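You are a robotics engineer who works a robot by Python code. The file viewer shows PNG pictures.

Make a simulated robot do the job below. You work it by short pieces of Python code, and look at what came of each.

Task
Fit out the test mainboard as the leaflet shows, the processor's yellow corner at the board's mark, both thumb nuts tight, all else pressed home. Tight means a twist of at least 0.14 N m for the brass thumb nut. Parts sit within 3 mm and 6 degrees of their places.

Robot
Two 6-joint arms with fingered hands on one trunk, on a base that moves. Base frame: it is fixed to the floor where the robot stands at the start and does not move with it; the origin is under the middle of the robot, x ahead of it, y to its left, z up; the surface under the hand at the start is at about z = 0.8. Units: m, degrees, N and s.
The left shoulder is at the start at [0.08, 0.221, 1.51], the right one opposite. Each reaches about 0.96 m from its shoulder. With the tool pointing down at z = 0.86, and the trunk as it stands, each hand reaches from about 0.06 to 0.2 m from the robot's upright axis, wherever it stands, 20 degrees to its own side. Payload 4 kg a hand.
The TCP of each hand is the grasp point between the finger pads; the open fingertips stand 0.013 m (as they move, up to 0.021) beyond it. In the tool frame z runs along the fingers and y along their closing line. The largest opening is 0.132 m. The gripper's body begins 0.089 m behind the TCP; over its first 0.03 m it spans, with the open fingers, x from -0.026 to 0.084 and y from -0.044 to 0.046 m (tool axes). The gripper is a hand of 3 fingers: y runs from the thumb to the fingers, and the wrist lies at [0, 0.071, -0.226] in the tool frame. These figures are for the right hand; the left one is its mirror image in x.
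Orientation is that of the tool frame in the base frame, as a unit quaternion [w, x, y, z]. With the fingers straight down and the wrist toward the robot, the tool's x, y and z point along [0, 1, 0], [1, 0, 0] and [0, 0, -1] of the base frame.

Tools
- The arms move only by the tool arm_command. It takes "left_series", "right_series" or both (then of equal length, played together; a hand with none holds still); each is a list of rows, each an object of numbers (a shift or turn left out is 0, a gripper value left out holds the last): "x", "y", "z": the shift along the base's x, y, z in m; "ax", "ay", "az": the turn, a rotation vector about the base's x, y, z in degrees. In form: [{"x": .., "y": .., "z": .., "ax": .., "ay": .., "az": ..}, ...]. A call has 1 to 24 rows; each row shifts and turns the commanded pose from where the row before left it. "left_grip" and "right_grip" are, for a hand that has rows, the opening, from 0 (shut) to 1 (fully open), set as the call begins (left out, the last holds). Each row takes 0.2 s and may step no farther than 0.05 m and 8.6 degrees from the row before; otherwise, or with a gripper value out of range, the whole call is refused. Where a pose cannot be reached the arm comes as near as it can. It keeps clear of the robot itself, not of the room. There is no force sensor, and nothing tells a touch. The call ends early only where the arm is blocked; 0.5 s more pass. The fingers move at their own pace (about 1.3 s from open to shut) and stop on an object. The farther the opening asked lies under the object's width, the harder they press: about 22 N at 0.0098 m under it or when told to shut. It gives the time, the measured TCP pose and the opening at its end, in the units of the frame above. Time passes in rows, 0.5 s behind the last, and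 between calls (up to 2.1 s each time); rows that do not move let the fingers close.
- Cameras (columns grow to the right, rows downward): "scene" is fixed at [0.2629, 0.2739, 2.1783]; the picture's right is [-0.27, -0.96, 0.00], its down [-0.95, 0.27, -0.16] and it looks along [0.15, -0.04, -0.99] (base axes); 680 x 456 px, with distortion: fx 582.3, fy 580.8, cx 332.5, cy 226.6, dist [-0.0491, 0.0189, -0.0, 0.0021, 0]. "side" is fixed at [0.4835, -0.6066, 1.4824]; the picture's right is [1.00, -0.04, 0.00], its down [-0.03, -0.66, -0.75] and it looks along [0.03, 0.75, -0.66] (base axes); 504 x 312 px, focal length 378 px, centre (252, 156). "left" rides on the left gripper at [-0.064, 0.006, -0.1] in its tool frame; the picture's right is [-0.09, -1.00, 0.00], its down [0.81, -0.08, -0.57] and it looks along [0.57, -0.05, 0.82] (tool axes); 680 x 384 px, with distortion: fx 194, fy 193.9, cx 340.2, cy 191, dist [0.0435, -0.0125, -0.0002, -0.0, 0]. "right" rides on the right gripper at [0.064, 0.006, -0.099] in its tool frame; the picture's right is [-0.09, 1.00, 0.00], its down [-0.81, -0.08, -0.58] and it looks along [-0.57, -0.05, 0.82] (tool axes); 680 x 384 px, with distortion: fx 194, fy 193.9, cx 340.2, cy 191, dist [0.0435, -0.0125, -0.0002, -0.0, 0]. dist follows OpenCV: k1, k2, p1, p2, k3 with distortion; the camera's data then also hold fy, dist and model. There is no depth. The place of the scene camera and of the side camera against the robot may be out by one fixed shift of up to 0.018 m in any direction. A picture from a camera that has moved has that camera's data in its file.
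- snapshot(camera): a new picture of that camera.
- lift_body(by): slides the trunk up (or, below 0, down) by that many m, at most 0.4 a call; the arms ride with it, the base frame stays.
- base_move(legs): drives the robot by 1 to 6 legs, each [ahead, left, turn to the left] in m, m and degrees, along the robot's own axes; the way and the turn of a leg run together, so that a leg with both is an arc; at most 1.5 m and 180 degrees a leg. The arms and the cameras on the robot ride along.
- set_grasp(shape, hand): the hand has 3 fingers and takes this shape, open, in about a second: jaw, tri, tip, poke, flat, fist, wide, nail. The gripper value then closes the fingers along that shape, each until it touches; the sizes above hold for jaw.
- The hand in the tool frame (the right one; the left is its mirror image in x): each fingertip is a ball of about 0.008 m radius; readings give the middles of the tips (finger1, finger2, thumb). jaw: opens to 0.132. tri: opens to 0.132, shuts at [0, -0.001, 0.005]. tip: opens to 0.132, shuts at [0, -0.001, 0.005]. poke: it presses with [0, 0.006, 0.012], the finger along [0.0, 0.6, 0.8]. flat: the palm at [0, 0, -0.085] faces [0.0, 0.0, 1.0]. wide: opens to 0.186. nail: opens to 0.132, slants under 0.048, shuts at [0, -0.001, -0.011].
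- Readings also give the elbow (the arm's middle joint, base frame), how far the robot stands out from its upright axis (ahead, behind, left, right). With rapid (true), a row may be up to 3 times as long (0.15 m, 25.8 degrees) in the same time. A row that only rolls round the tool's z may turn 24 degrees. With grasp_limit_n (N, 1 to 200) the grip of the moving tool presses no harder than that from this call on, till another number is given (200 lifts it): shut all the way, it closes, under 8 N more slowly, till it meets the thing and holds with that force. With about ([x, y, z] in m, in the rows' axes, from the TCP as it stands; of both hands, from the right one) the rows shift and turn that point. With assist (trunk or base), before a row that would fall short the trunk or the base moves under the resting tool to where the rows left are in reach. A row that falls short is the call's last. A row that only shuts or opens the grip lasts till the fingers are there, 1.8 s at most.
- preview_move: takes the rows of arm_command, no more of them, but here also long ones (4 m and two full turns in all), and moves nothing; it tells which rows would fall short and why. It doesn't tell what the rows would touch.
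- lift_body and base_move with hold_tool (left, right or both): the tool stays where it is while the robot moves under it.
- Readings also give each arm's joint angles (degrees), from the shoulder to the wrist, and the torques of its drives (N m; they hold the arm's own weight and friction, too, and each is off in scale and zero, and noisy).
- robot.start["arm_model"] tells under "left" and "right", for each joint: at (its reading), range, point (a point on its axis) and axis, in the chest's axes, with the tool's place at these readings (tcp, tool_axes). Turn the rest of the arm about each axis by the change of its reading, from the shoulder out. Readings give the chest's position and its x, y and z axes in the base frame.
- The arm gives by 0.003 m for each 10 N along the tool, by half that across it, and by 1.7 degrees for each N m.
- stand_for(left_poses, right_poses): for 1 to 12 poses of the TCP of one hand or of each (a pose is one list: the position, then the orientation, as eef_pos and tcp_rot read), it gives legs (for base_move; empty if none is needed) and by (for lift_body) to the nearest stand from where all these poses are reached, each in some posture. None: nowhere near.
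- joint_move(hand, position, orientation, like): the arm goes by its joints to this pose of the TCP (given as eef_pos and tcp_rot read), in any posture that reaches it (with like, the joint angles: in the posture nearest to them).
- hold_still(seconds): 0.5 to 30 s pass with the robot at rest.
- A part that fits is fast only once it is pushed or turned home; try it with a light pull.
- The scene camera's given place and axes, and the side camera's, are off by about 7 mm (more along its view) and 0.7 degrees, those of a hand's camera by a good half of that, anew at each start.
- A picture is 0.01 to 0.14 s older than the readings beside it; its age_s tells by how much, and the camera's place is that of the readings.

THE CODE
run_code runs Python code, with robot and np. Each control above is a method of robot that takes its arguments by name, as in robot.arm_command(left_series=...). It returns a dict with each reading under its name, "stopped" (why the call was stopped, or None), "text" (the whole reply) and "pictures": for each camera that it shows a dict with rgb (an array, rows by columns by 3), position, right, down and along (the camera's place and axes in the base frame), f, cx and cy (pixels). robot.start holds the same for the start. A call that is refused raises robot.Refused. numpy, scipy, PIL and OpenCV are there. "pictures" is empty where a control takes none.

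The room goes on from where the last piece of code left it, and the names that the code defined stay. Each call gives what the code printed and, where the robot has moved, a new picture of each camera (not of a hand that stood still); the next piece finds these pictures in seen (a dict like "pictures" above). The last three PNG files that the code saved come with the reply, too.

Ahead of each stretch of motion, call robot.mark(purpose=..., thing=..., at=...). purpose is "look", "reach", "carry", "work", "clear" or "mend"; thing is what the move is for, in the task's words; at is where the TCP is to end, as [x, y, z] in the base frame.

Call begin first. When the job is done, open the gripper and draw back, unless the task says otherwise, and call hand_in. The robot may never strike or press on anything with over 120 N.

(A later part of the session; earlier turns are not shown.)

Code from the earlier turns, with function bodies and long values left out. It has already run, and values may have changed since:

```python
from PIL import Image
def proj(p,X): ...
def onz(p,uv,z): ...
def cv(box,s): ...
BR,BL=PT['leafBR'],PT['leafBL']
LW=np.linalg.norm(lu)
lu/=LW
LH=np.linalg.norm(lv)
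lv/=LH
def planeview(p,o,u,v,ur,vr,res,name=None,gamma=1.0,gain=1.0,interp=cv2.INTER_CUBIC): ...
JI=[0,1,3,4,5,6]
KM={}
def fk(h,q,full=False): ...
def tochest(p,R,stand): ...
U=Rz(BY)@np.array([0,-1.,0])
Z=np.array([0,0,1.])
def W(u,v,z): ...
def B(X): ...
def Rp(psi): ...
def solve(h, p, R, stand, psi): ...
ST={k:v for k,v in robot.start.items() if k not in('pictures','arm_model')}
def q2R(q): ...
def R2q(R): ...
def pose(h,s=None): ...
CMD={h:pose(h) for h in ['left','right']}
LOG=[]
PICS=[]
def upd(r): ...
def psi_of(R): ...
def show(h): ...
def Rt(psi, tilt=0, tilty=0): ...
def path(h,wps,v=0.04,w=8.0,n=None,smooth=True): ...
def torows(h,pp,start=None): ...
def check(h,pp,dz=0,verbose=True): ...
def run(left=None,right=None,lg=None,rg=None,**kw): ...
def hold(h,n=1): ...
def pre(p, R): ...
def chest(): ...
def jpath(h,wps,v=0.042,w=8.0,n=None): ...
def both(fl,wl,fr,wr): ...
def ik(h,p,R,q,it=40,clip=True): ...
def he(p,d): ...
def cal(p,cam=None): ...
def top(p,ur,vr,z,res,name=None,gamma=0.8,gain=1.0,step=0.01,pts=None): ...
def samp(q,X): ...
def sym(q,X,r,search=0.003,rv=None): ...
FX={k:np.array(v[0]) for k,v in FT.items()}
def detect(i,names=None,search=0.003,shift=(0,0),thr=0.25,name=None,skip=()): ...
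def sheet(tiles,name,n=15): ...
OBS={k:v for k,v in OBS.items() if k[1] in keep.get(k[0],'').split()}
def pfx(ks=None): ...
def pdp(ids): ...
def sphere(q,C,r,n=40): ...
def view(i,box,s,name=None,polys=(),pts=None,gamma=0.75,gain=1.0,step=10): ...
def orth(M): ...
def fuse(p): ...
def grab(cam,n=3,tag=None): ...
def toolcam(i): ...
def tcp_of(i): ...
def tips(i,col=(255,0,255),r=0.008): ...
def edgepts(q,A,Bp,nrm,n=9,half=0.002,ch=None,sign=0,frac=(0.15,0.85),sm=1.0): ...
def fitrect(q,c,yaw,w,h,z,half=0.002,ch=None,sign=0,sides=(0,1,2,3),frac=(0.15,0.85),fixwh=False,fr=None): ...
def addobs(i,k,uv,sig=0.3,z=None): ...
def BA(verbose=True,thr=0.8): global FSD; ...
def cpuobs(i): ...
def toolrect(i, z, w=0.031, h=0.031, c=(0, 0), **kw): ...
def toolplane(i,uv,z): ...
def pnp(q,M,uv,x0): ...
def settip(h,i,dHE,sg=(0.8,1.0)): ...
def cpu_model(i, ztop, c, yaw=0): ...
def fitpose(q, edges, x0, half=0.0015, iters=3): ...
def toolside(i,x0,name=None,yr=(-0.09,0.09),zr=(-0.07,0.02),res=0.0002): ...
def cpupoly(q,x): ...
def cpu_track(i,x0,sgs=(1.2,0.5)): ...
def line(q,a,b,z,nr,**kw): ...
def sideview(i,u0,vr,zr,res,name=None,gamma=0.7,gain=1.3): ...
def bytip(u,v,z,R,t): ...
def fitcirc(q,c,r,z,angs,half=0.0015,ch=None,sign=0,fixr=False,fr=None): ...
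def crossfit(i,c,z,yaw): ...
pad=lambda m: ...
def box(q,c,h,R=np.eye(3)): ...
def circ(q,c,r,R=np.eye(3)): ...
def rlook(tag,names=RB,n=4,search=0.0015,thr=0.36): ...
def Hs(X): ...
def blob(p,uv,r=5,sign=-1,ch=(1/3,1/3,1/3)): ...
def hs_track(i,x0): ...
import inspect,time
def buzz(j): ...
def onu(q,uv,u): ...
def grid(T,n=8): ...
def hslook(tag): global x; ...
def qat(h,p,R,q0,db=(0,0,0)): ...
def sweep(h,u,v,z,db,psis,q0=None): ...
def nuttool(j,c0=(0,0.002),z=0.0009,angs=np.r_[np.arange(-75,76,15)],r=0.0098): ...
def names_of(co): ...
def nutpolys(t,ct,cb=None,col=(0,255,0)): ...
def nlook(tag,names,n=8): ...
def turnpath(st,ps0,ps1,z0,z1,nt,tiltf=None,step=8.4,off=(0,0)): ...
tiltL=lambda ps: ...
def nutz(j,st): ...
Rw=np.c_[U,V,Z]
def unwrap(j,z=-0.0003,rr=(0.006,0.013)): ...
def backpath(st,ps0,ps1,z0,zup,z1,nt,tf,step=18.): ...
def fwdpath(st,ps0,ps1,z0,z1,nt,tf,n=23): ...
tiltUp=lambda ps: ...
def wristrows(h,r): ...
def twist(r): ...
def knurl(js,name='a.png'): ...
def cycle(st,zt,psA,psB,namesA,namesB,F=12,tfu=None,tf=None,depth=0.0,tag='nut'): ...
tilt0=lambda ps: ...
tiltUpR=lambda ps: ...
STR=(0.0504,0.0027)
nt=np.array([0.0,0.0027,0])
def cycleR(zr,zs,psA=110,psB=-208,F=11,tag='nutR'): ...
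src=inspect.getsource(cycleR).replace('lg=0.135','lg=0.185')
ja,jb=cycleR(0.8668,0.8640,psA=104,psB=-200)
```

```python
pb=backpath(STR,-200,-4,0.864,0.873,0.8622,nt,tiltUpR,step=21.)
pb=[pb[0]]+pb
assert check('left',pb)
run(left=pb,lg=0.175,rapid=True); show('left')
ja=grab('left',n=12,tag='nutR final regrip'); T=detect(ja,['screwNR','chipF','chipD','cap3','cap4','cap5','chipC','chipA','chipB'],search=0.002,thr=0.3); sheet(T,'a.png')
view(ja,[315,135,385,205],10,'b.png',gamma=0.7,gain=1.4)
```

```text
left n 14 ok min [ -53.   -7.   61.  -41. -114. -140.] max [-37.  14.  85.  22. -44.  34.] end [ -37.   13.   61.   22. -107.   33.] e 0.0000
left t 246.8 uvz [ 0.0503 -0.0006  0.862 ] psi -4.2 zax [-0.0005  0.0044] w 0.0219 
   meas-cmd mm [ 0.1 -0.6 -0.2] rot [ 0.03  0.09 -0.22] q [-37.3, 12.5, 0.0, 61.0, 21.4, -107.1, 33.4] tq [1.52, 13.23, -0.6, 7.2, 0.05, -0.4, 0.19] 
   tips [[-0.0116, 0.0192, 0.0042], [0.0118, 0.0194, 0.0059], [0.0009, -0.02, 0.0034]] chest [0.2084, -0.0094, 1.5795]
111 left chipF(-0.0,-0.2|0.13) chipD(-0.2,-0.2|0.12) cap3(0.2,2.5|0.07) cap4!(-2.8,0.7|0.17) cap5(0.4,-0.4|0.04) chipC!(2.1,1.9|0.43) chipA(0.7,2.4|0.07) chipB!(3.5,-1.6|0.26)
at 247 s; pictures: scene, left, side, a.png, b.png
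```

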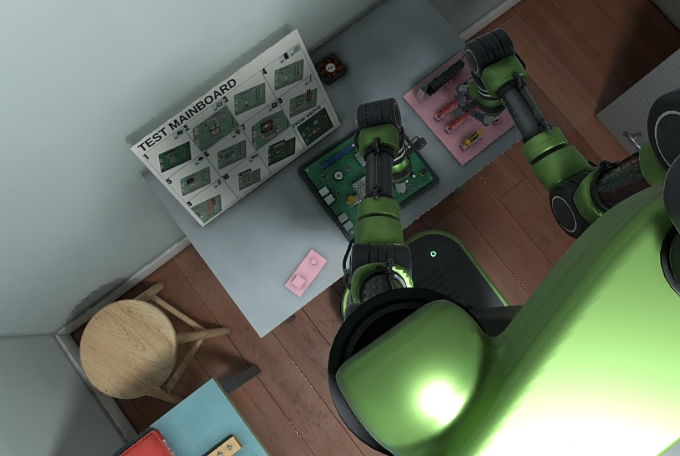

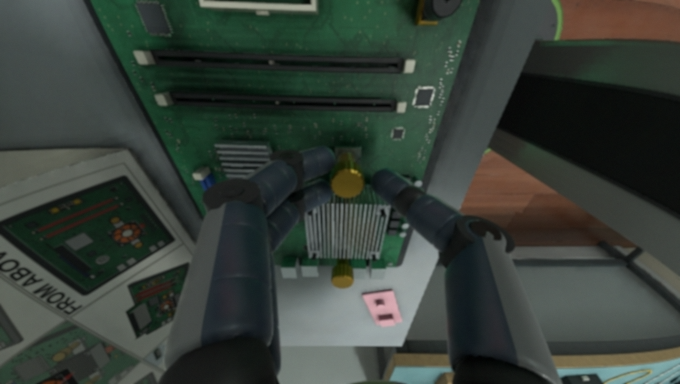

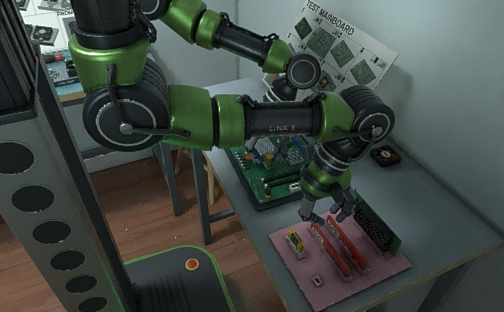

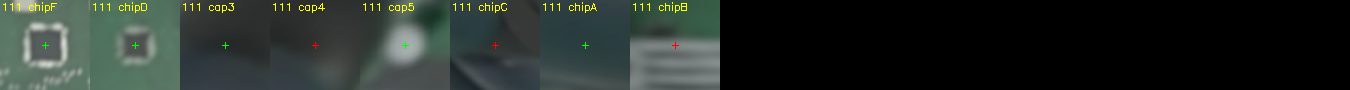

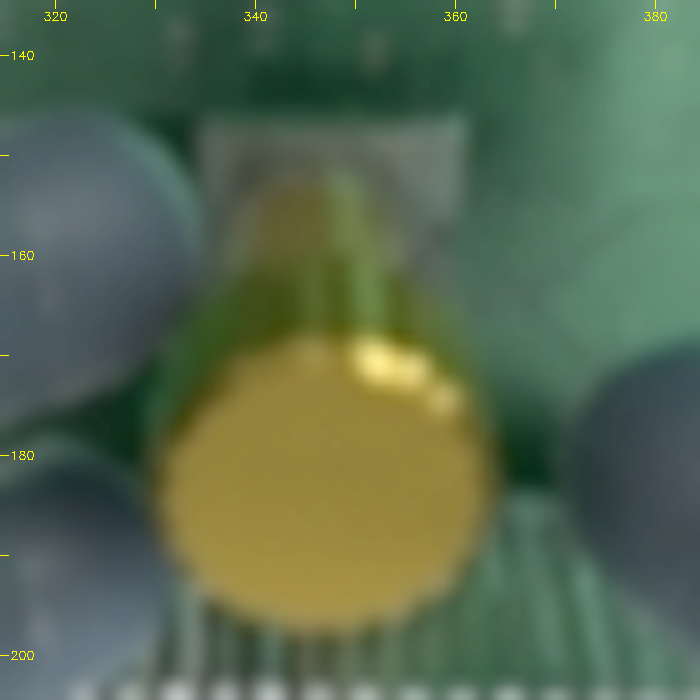

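```python
for k in ('cap3','chipA','cap5'): OBS.pop((111,k),None)
detect(111,['chipE'],search=0.002,thr=0.3); BA(False); nutz(111,STR); print(twist(ST))
pf=fwdpath(STR,-4,-46,0.8615,0.8615,nt+[0.0005,0,0],tilt0,n=7); pf=[pf[0]]+pf
pf+=fwdpath(STR,-46,-52,0.8615,0.8615,nt+[-0.002,0,0],tilt0,n=2)[1:]
assert check('left',pf)
run(left=pf,lg=0,grasp_limit_n=200); show('left'); print(twist(ST))
jb=grab('left',n=20,tag='nutR tight a')
Image.fromarray(np.hstack([view(i,[315,140,385,205],10,None,gamma=0.7,gain=1.4,polys=tips(i)) for i in (111,jb)])).save('b.png')
```

```text
111 left chipE!(-2.0,-2.0|2.00)
111 psi -4 tcp [ 49.7  -0.6 861. ] nut tool [0.54 3.17] top@tool z [ 49.4   2.6 861.3] on axis [ 50.4   2.7 862.9]
(np.float64(0.06742302974222643), np.float64(0.050957440168518074), array([-0.0814,  0.5513,  0.1623]))
left n 11 ok min [ -44.   13.   57.   -6. -112.   -8.] max [ -37.   15.   60.   22. -107.   33.] end [ -44.   15.   57.   -6. -112.   -8.] e 0.0000
left t 249.5 uvz [0.0465 0.0005 0.8597] psi -51.8 zax [ 0.0003 -0.002 ] w 0.0105 
   meas-cmd mm [-0.5 -2.1 -1.8] rot [-0.06  0.1   0.24] q [-43.8, 15.1, 0.0, 57.1, -5.2, -111.7, -7.9] tq [2.83, 17.38, -0.26, 7.65, -1.09, -0.47, 0.21] 
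   tips [[-0.0123, 0.0153, 0.0049], [0.012, 0.0102, 0.0056], [0.0002, -0.0121, 0.003]] chest [0.208, -0.0099, 1.5795]
(np.float64(0.4504397640512104), np.float64(0.052778500189386374), array([ 3.6364, -0.0587, -0.0163]))
at 250 s; pictures: scene, left, side, b.png
```

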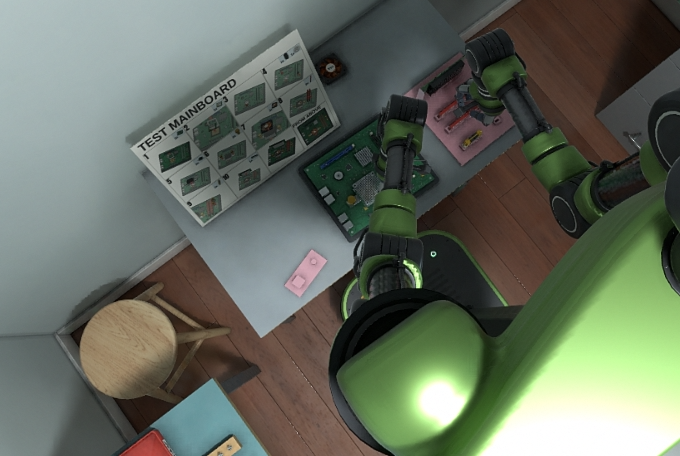

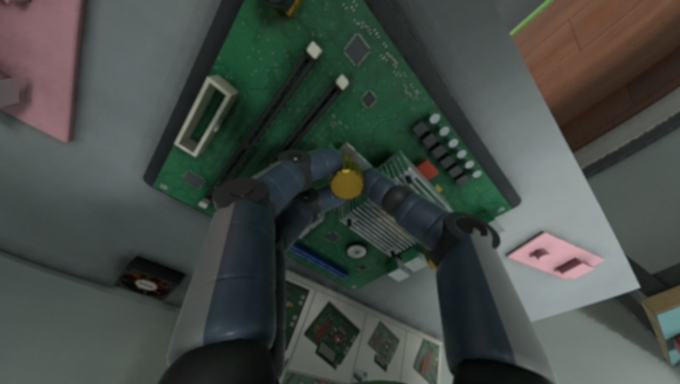

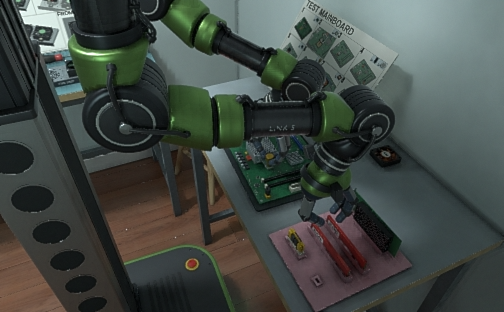

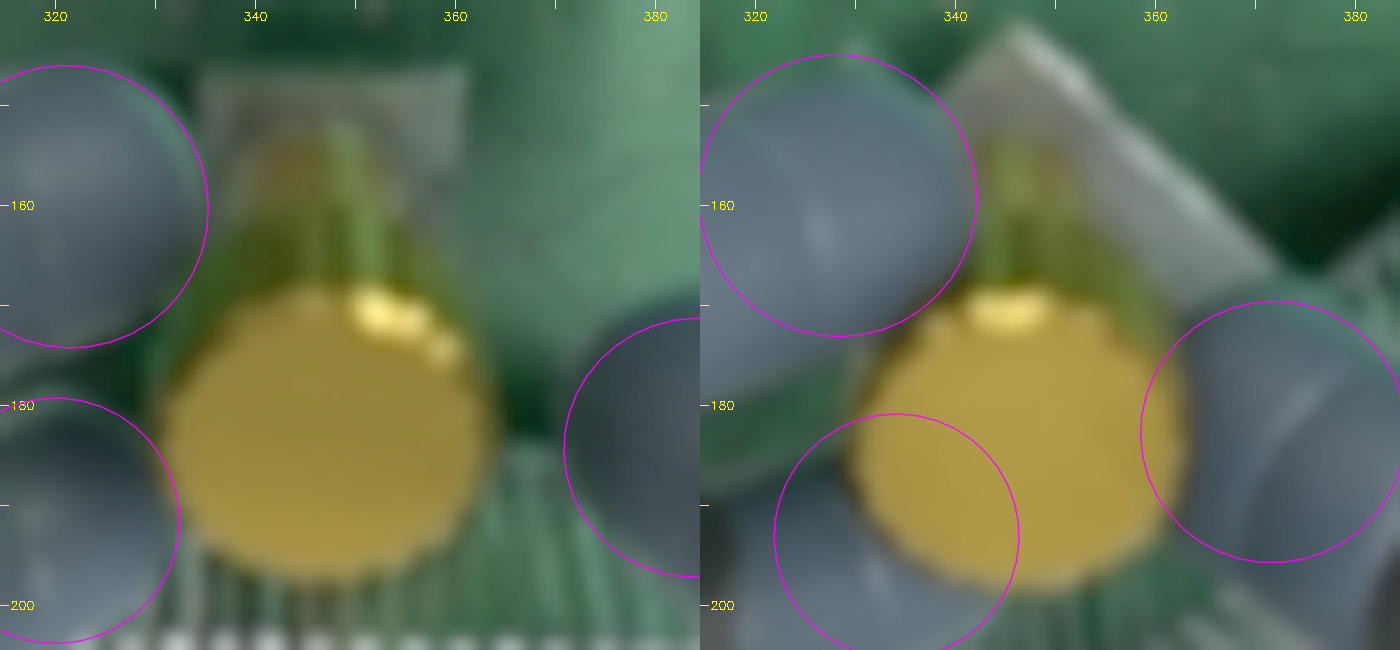

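```python
T=detect(jb,['chipF','chipD','cap0','cap1','cap2','cap3','cap4','cap5','screwFR','chipE'],search=0.002,thr=0.3); sheet(T,'a.png'); BA(False); nutz(jb,STR)
p,R=tcp_of(jb)
for t_ in ST['left_fingertips']: print(B(p+R@np.array(t_))*1e3)
q=cal(jb)
view(jb,[330,140,420,230],10,'b.png',gamma=0.7,gain=1.4,polys=tips(jb)+[(box(q,W(-0.0008,0.0022,0.854),[0.03,0.03,0],Rw),(0,255,0))])
uv=proj(q,W(*FX['fan'])); print(uv)
view(jb,[105,245,195,310],12,'c.png',gamma=0.6,gain=1.6)
```

```text
112 left chipF(-0.4,-0.3|0.07) chipD(-0.5,-0.2|0.07) cap0(-0.7,-0.2|0.01) cap1(-0.8,-0.0|0.02) cap2(-0.6,-0.1|0.01) cap3(-0.6,-0.1|0.01) cap4(-0.5,-0.2|0.01) cap5(-0.4,-0.1|0.02) screwFR(0.1,-0.0|0.02) chipE(0.2,0.1|0.16)
112 psi -52 tcp [ 46.8   1.3 859.6] nut tool [1.21 3.35] top@tool z [ 48.7   4.3 859.9] on axis [ 50.4   2.7 863.4]
[ 66.4833   1.1104 854.7071]
[ 47.4012  16.9954 853.9761]
[ 37.2401  -6.097  856.5802]
[146.8391 284.2381]
at 250 s; pictures: a.png, b.png, c.png
```

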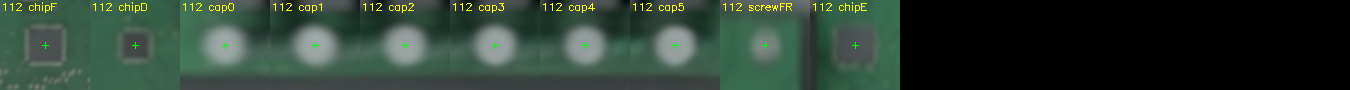

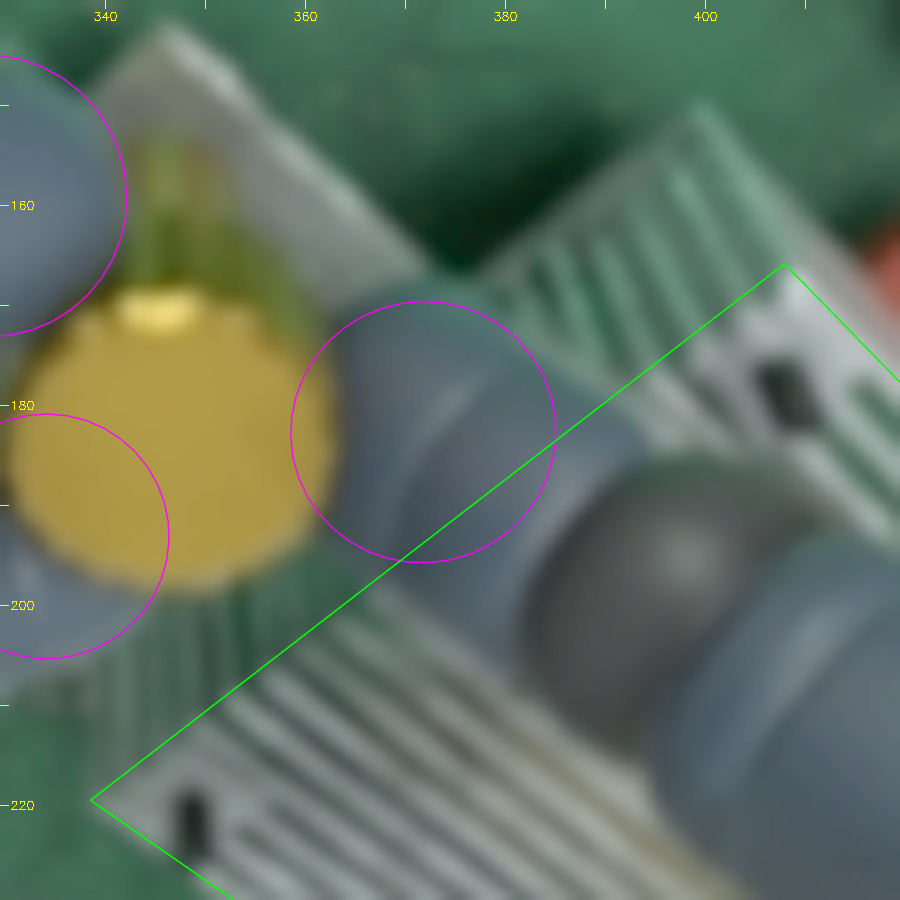

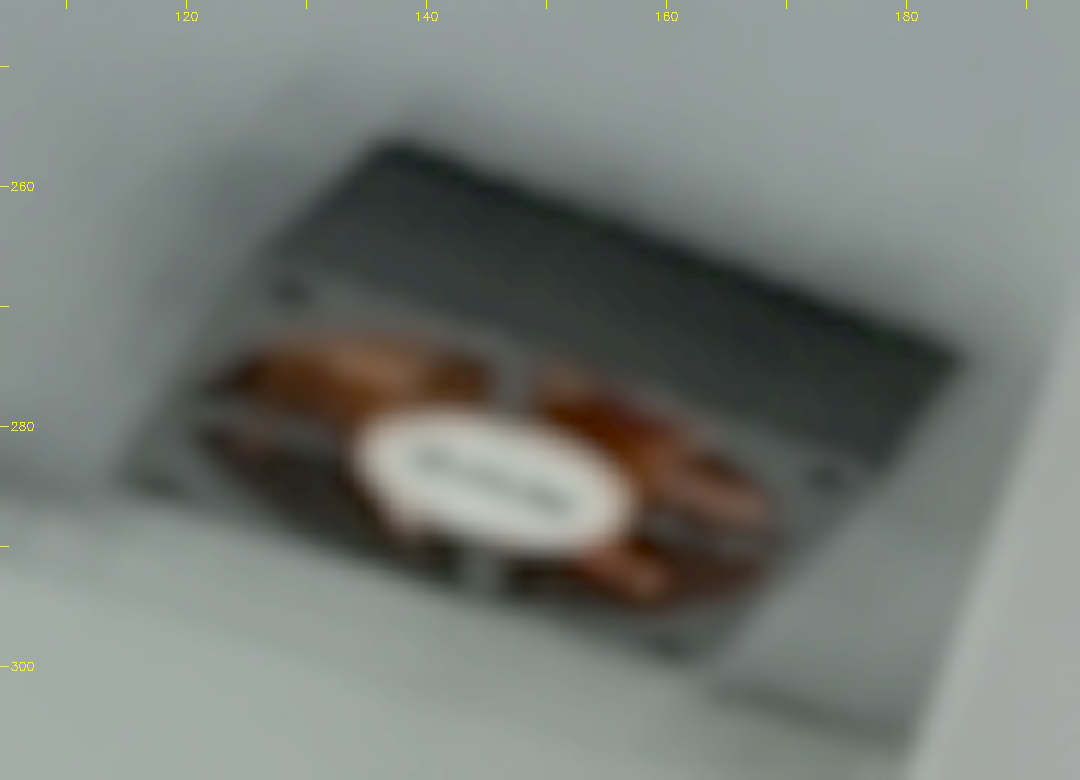

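```python
f=cv([105,245,195,310],12)
topc=[f(248,275),f(880,470),f(705,668),f(112,478)]; botc=[f(385,135),f(968,355)]
q=cal(112)
print([np.round(B(onz(q,u,0.8))*1e3,1) for u in botc])
for z in (0.815,0.818,0.820): print(z,[np.round(B(onz(q,u,z))*1e3,1)[:2].tolist() for u in topc])
js=grab('scene',n=16,tag='fan'); jd=grab('side',n=16,tag='fan')
a=top(js,(0.02,0.2),(0.23,0.41),0.818,0.0003,None,gamma=0.6,gain=1.4); b=top(jd,(0.02,0.2),(0.23,0.41),0.818,0.0003,None,gamma=0.6,gain=1.4)
Image.fromarray(np.hstack([a,b])).save('a.png')
view(jd,[280,0,460,200],5,'b.png',gamma=0.6,gain=1.3,step=50)
view(js,[230,0,420,140],6,'c.png',gamma=0.6,gain=1.3,step=50)
```

```text
[array([135.4, 287.2, 800. ]), array([ 77.7, 288.5, 800. ])]
0.815 [[135.4, 289.6], [78.3, 285.4], [78.2, 342.9], [137.0, 341.3]]
0.818 [[134.6, 282.7], [78.7, 278.6], [78.5, 334.8], [136.1, 333.2]]
0.82 [[134.0, 278.0], [78.9, 274.0], [78.8, 329.4], [135.5, 327.9]]
at 250 s; pictures: a.png, b.png, c.png
```

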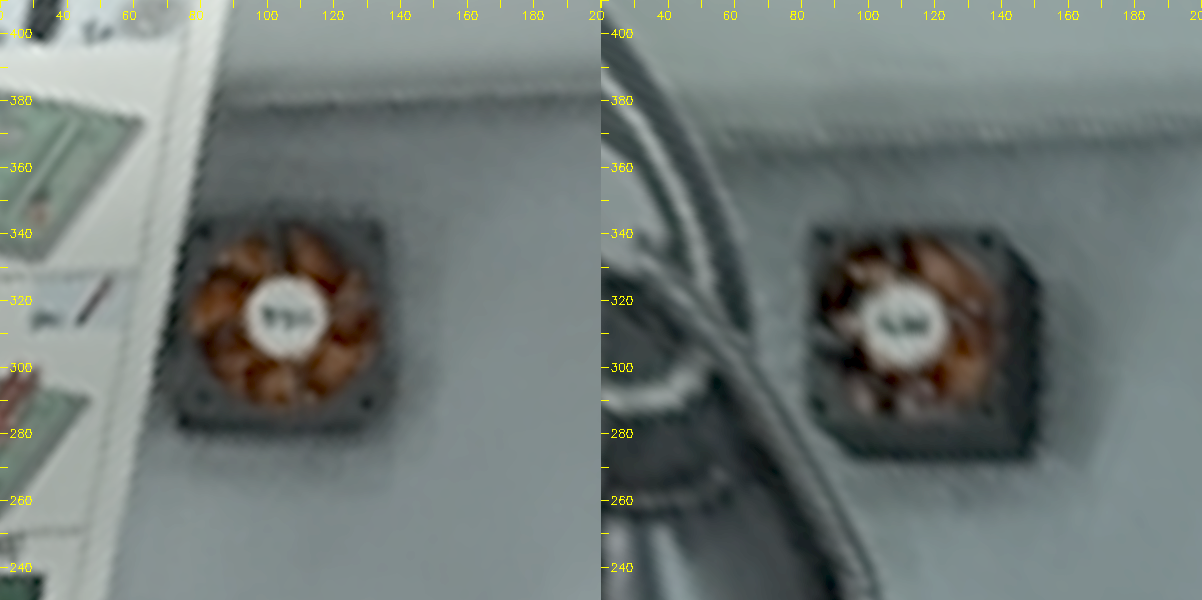

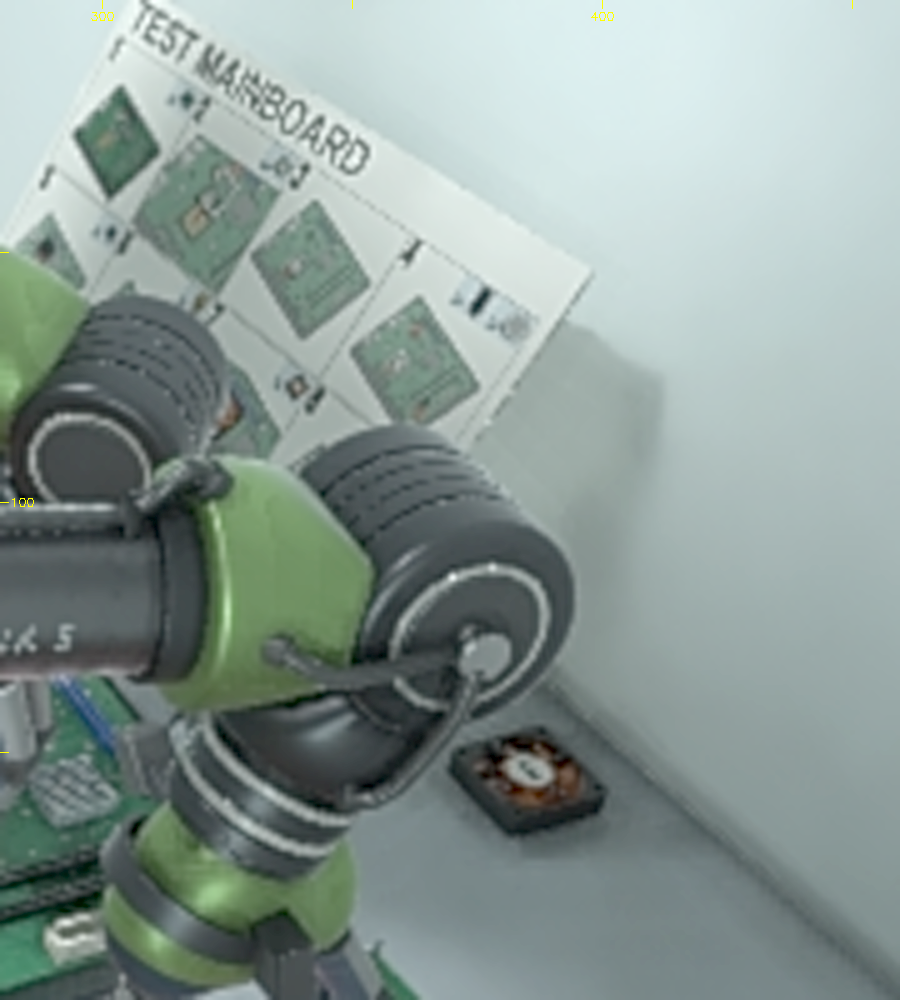

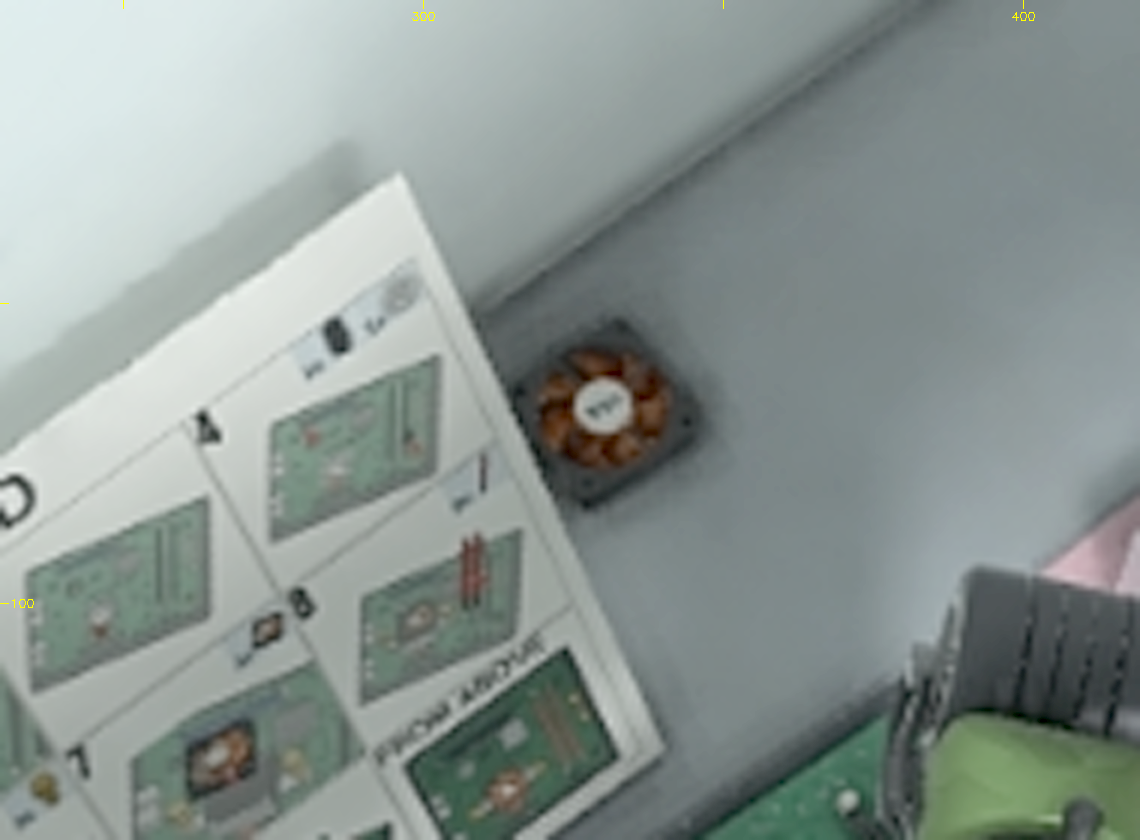

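```python
def armworld(h,q_=None,dz=0):
    c=np.array(ST['chest position'])+Z*dz; A=np.array(ST['chest axes']); q_=np.array(ST[h+'_joint angles'])[JI] if q_ is None else q_
    p0,R0,pts,axs=fk(h,q_,True); return A.T@p0+c,A.T@R0,np.array(pts)@A+c,np.array(axs)@A
def axR(a):
    a=a/np.linalg.norm(a); x=np.cross(a,[0.1,0.2,1]); x/=np.linalg.norm(x); return np.c_[x,np.cross(a,x),a]
ims=[]
for cam,i,bx,s in (('side',jd,[240,40,400,220],5),('scene',js,[330,20,540,200],5)):
    q=cal(i); polys=[]
    for h in ('right','left'):
        p0,R0,pts,axs=armworld(h); w=pts[4]
        for d in (-0.055,0.055): polys.append((circ(q,w+axs[4]*d,0.045,axR(axs[4])),(255,0,255)))
        for d in (0.07,0.12): polys.append((circ(q,w+axs[5]*d*np.sign(axs[5]@(p0-w)),0.045,axR(axs[5])),(0,255,255)))
        polys.append((proj(q,np.array([pts[2],w,p0])),(255,255,0)))
        print(h,B(pts[0])*1e3,B(pts[2])*1e3,B(w)*1e3)
    view(i,bx,s,cam+'_w.png',polys=polys,gamma=0.6,gain=1.2,step=50)
print('leaflet corners',[np.round(B(BL+lu*a+lv*b)*1e3) for a,b in ((0,0),(LW,0),(LW,LH))])
```

```text
right [ 235.0534 -283.4522 1683.075 ] [ 232.0186 -294.0597 1202.7658] [ 294.4698   38.1417 1138.2584]
left [-206.6324 -282.9381 1683.8167] [-114.2828 -185.0031 1228.1537] [ 103.1204   41.8048 1087.7164]
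right [ 235.0534 -283.4522 1683.075 ] [ 232.0186 -294.0597 1202.7658] [ 294.4698   38.1417 1138.2584]
left [-206.6324 -282.9381 1683.8167] [-114.2828 -185.0031 1228.1537] [ 103.1204   41.8048 1087.7164]
leaflet corners [array([-372.,  160.,  807.]), array([ 42., 178., 807.]), array([  36.,  327., 1066.])]
at 250 s; pictures: side_w.png, scene_w.png
```

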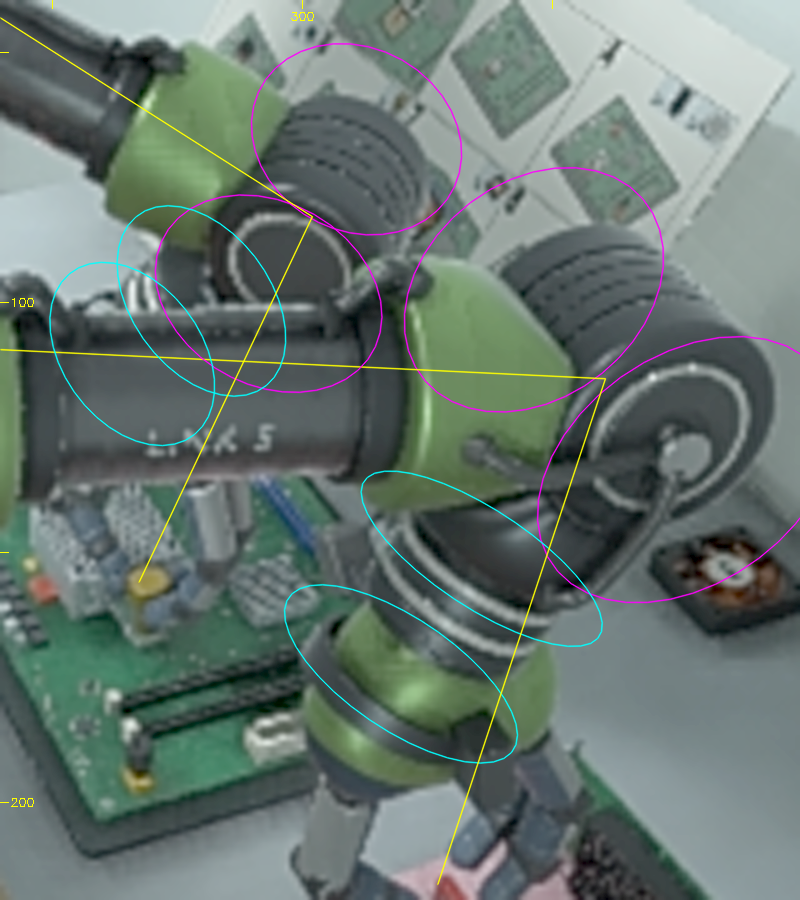

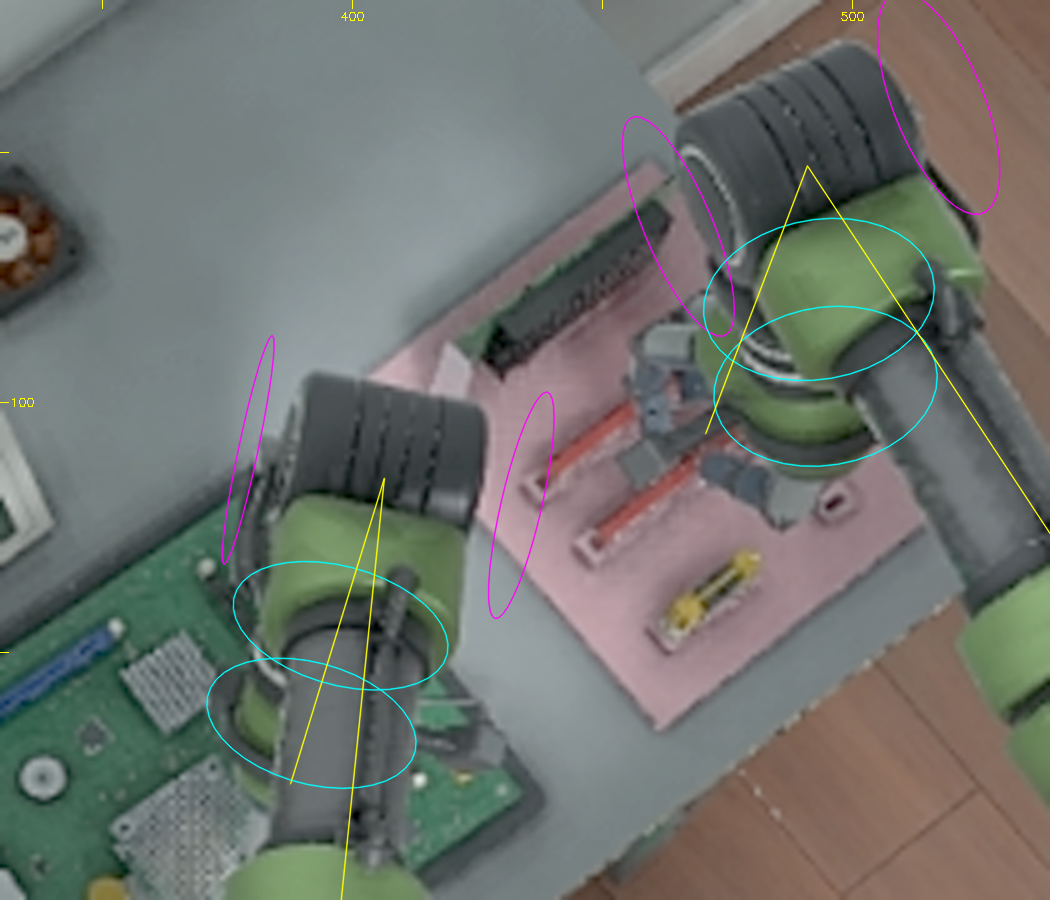

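```python
q0=np.array([-10,20,40,40,-50,130.]); limR=KM['right']['lim']; print(limR)
for dz in (0,-0.03,-0.06,-0.09,-0.12):
  for ty in (0,-6):
    R=Rt(178.7,0,ty); q_,e=qat('right',W(0.1065,0.3165,0.814),R,q0,(0,0,dz)); p0,R0,pts,axs=armworld('right',q_,dz)
    print(dz,ty,np.round(q_),'e %.4f'%e,'wrist',np.round(B(pts[4])*1e3),'elbow',np.round(B(pts[2])*1e3))
print(ST['trunk travel left (down, up)'],ST['right_joint angles'])
```

```text
[[-107.  107.]
 [ -66.  124.]
 [   2.  147.]
 [-164.  164.]
 [-115.  115.]
 [-172.  172.]]
0 0 [-14.  50.  17.  93.   8.  98.] e 0.2525 wrist [  89.  316. 1208.] elbow [ 161.   22. 1371.]
0 -6 [-11.  48.  19. 101.   3.  92.] e 0.2477 wrist [ 117.  312. 1193.] elbow [ 175.   17. 1359.]
-0.03 0 [-14.  43.  15. -38. -16. 228.] e 0.1934 wrist [ 104.  254. 1087.] elbow [ 168.   -9. 1300.]
-0.03 -6 [-11.  39.  17. -13. -14. 206.] e 0.1633 wrist [ 131.  233. 1058.] elbow [ 183.  -22. 1282.]
-0.06 0 [-14.  42.  13. -30. -19. 220.] e 0.0059 wrist [ 107.  242. 1043.] elbow [ 169.  -11. 1268.]
-0.06 -6 [-11.  38.  21. -11. -19. 203.] e 0.0000 wrist [ 130.  243. 1041.] elbow [ 184.  -27. 1248.]
-0.09 0 [-14.  32.  38. -18. -33. 207.] e 0.0000 wrist [ 107.  243. 1042.] elbow [ 180.  -57. 1193.]
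-0.09 -6 [-11.  31.  40.  -7. -31. 199.] e 0.0000 wrist [ 130.  243. 1041.] elbow [ 191.  -63. 1187.]
-0.12 0 [-14.  29.  49. -15. -40. 203.] e 0.0000 wrist [ 107.  243. 1042.] elbow [ 184.  -74. 1150.]
-0.12 -6 [-11.  28.  51.  -6. -39. 198.] e 0.0000 wrist [ 130.  243. 1041.] elbow [ 194.  -79. 1145.]
[-0.832, 0.008] [10.6, -7.6, 0.0, 93.0, -5.1, -113.0, -11.1]
at 250 s; pictures: none, as the robot has not moved
```

```python
CMD['left']=(tcp_of(112)[0]+Z*0.0015,CMD['left'][1])
p,R=CMD['left']; old=CMD['left']
pl=[(p+Z*0.002+U*0.002,R)]; CMD['left']=pl[-1]
pl+=path('left',[(p+Z*0.028+U*0.002,Rt(-52,3))],v=0.014,smooth=False); CMD['left']=pl[-1]
pl+=path('left',[(W(-0.01,0.0,0.905),Rt(-58,8)),(W(-0.23,0.0,0.94),Rt(-70,10))],v=0.04); CMD['left']=old
CMD['right']=pose('right')
Rf=Rt(178.7,0,-3)
tgt=W(0.1085,0.3135,0.928)
pr=hold('right',4)+path('right',[(W(0.25,0.06,0.925),Rt(40,14)),(W(0.185,0.16,0.935),Rt(110,4)),(W(0.14,0.26,0.932),Rt(160,0,-3)),(tgt,Rf)],v=0.04,w=10.5)
print(len(pl),len(pr))
okl=check('left',pl); okr=check('right',pr)
def minclear(h,pp,dz=0):
    q_=np.array(ST[h+'_joint angles'])[JI]; out=[]
    for p,R in pp:
        q_,e=qat(h,p,R,q_,(0,0,dz)); p0,R0,pts,axs=armworld(h,q_,dz); out.append(B(pts[4]))
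    return np.array(out)
wl=minclear('left',pl+[pl[-1]]*(len(pr)-len(pl))); wr=minclear('right',pr); print(np.round(np.linalg.norm(wl-wr,axis=1)*1e3)); print(np.round(wr[-8:]*1e3))
```

```text
12 23
left n 12 BAD min [ -44.  -14.   57.  -28. -116.  -72.] max [  -1.   15.  105.   -5. -102.   -8.] end [  -1.  -14.  105.  -28. -102.  -72.] e 0.0000
right n 23 ok min [ -14.   -7.   50.  -36. -113. -159.] max [ 10.  28.  94.  -5. -38. -11.] end [ -12.   28.   50.  -10.  -38. -159.] e 0.0000
[194. 195. 198. 218. 255. 279. 303. 328. 351. 372. 394. 399. 386. 375. 365. 359. 358. 359. 363. 369. 378. 389. 396.]
[[ 133.  141. 1167.]
 [ 129.  149. 1166.]
 [ 127.  157. 1164.]
 [ 126.  167. 1163.]
 [ 127.  179. 1161.]
 [ 127.  197. 1159.]
 [ 123.  225. 1157.]
 [ 121.  240. 1156.]]
at 250 s; pictures: none, as the robot has not moved
```

```python
p,R=CMD['left']; old=CMD['left']
pl=[(p+Z*0.002+U*0.002,R)]; CMD['left']=pl[-1]
pl+=path('left',[(p+Z*0.028+U*0.002,Rt(-52,4))],v=0.014,smooth=False); CMD['left']=pl[-1]
pl+=path('left',[(W(-0.01,0.0,0.903),Rt(-60,11)),(W(-0.23,0.0,0.94),Rt(-70,12))],v=0.04); CMD['left']=old
if check('left',pl):
    robot.mark(purpose='reach',thing='fan',at=[float(x) for x in tgt])
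    run(left=pl,right=pr,lg=0.16,rg=0.58,rapid=True); show('left'); show('right')
    j=grab('right',n=8,tag='fan high'); Image.fromarray(PICS[j]['rgb']).resize((1360,768),Image.LANCZOS).save('a.png')
```

```text
left n 12 BAD min [ -44.  -14.   57.  -27. -116.  -73.] max [   0.   15.  105.   -5. -100.   -8.] end [   0.  -14.  105.  -27. -100.  -73.] e 0.0000
at 250 s; pictures: none, as the robot has not moved
```

```python
p,R=CMD['left']; old=CMD['left']
pl=[(p+Z*0.002+U*0.002,R)]; CMD['left']=pl[-1]
pl+=path('left',[(p+Z*0.026+U*0.002,Rt(-52,7))],v=0.013,smooth=False); CMD['left']=pl[-1]
pl+=path('left',[(W(-0.01,0.0,0.903),Rt(-62,13)),(W(-0.23,0.0,0.94),Rt(-72,12))],v=0.04); CMD['left']=old
if check('left',pl):
    robot.mark(purpose='reach',thing='fan',at=[float(x) for x in tgt])
    run(left=pl,right=pr,lg=0.16,rg=0.58,rapid=True); show('left'); show('right')
    j=grab('right',n=8,tag='fan high'); Image.fromarray(PICS[j]['rgb']).resize((1360,768),Image.LANCZOS).save('a.png')
```

```text
left n 12 ok min [ -44.  -14.   57.  -27. -113.  -75.] max [   0.   15.  106.   -5. -100.   -8.] end [   0.  -14.  106.  -27. -100.  -75.] e 0.0000
left t 255.3 uvz [-0.231   0.0031  0.9382] psi -72.2 zax [0.198  0.0707] w 0.0198 
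   meas-cmd mm [-1.   3.1 -1.8] rot [ 0.13 -0.39 -0.15] q [-0.1, -14.7, 0.0, 105.7, -26.9, -98.8, -74.1] tq [1.74, 5.74, -0.11, 7.98, -0.48, -0.26, 0.26] 
   tips [[-0.012, 0.0188, 0.0054], [0.0119, 0.0181, 0.0043], [-0.0001, -0.0185, 0.0036]] chest [0.2092, -0.0063, 1.5793]
right t 255.3 uvz [0.1068 0.3154 0.9274] psi 178.8 zax [-0.0565 -0.0026] w 0.0768 
   meas-cmd mm [-1.7  1.9 -0.6] rot [0.16 0.28 0.13] q [-12.3, 28.1, 0.0, 49.1, -9.9, -38.1, -159.9] tq [2.03, 23.63, 2.27, 7.94, -0.17, 0.35, -0.21] 
   tips [[0.0121, 0.0453, 0.0046], [-0.0115, 0.0457, 0.0038], [0.0, -0.0465, 0.0043]] chest [0.2092, -0.0063, 1.5793]
at 255 s; pictures: scene, right, left, side, a.png
```

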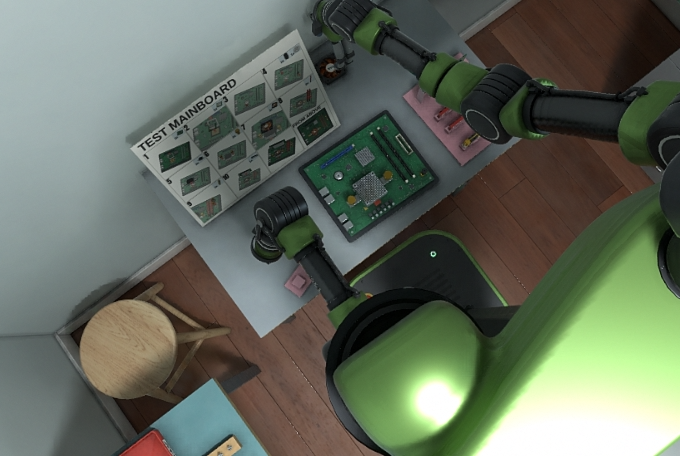

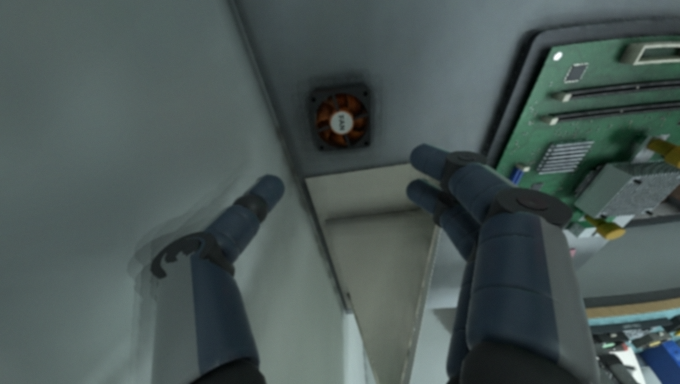

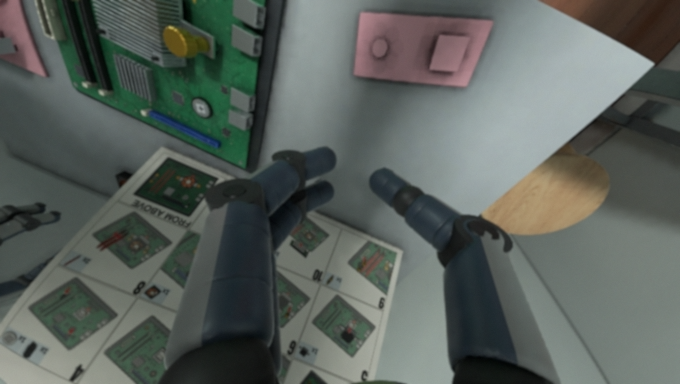

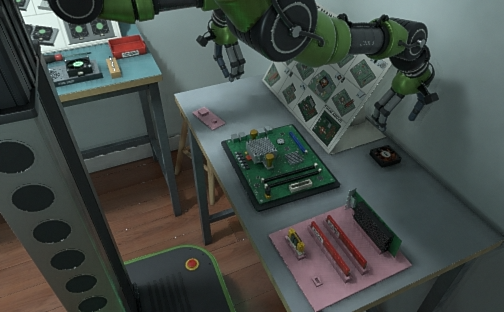

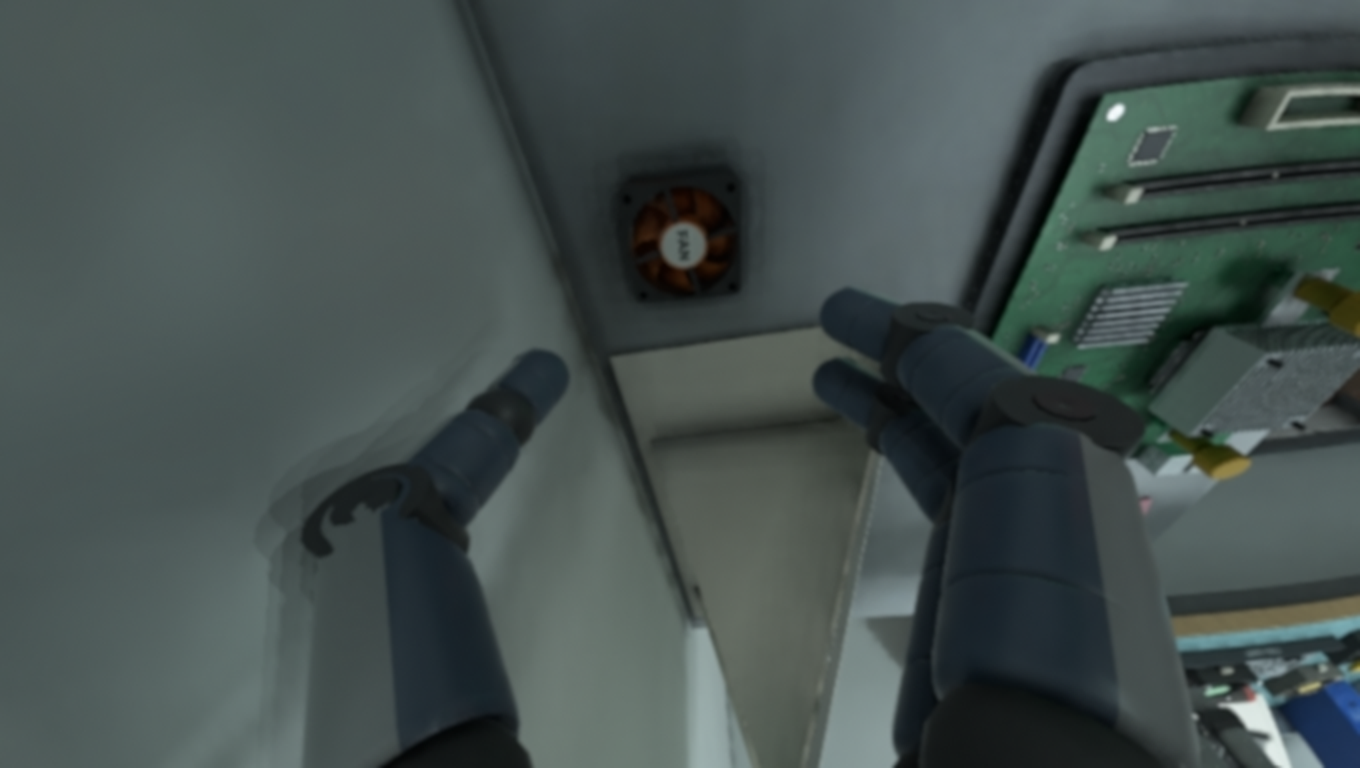

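```python
T=detect(j,['screwFR','chipE'],search=0.003,thr=0.3); BA(False); q=cal(j); print(j,B(tcp_of(j)[0])*1e3)
for nm,uv in dict(edge1=(235,10),edge2=(280,128),edge3=(304,178),wall1=(229,10),wall2=(273,128),plate1=(307,179),plate2=(408,163)).items(): print(nm,np.round(B(onz(q,np.array(uv,float),0.8))*1e3,1))
FH=np.array([[-0.025,-0.025,0],[0.025,-0.025,0],[0.025,0.025,0],[-0.025,0.025,0]])
hs=[blob(PICS[j],np.array(u,float),2) for u in [(313.3,99.5),(365.5,93.5),(367,143.5),(321,147.8)]]
P=np.array([B(onz(q,u,0.815)) for u in hs]); print(P*1e3,P.mean(0)*1e3)
a=top(j,(0.02,0.2),(0.23,0.41),0.815,0.00025,'a.png',gamma=0.6,gain=1.4)
print(B(toolplane(j,np.array([152,265.]),-0.03))*0,toolplane(j,np.array([152,265.]),-0.03)*1e3,toolplane(j,np.array([152,265.]),-0.04)*1e3)
jl=grab('left',n=16,tag='leaflet')
im=planeview(cal(jl),BL,lu,lv,(LW*0.45,LW),(0,LH*0.7),0.00025,None,0.7,1.3); Image.fromarray(im).save('b.png')
```

```text
115 right screwFR(-1.3,-1.1|0.00) chipE(-1.6,-1.6|0.06)
115 [107.2888 315.9819 927.1069]
edge1 [201.  392.7 800. ]
edge2 [103.6 387.1 800. ]
edge3 [ 33.3 376.3 800. ]
wall1 [201.6 397.6 800. ]
wall2 [104.5 394.9 800. ]
plate1 [ 31.1 372.6 800. ]
plate2 [ 39.4 237.8 800. ]
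[[132.1454 341.4157 815.    ]
 [131.127  291.2377 815.    ]
 [ 81.1042 292.372  815.    ]
 [ 81.7996 342.4665 815.    ]] [106.544 316.873 815.   ]
[ 0. -0. -0.] [ -20.9891 -107.9762  -30.    ] [ -8.1984 -91.1632 -40.    ]
at 255 s; pictures: a.png, b.png
```

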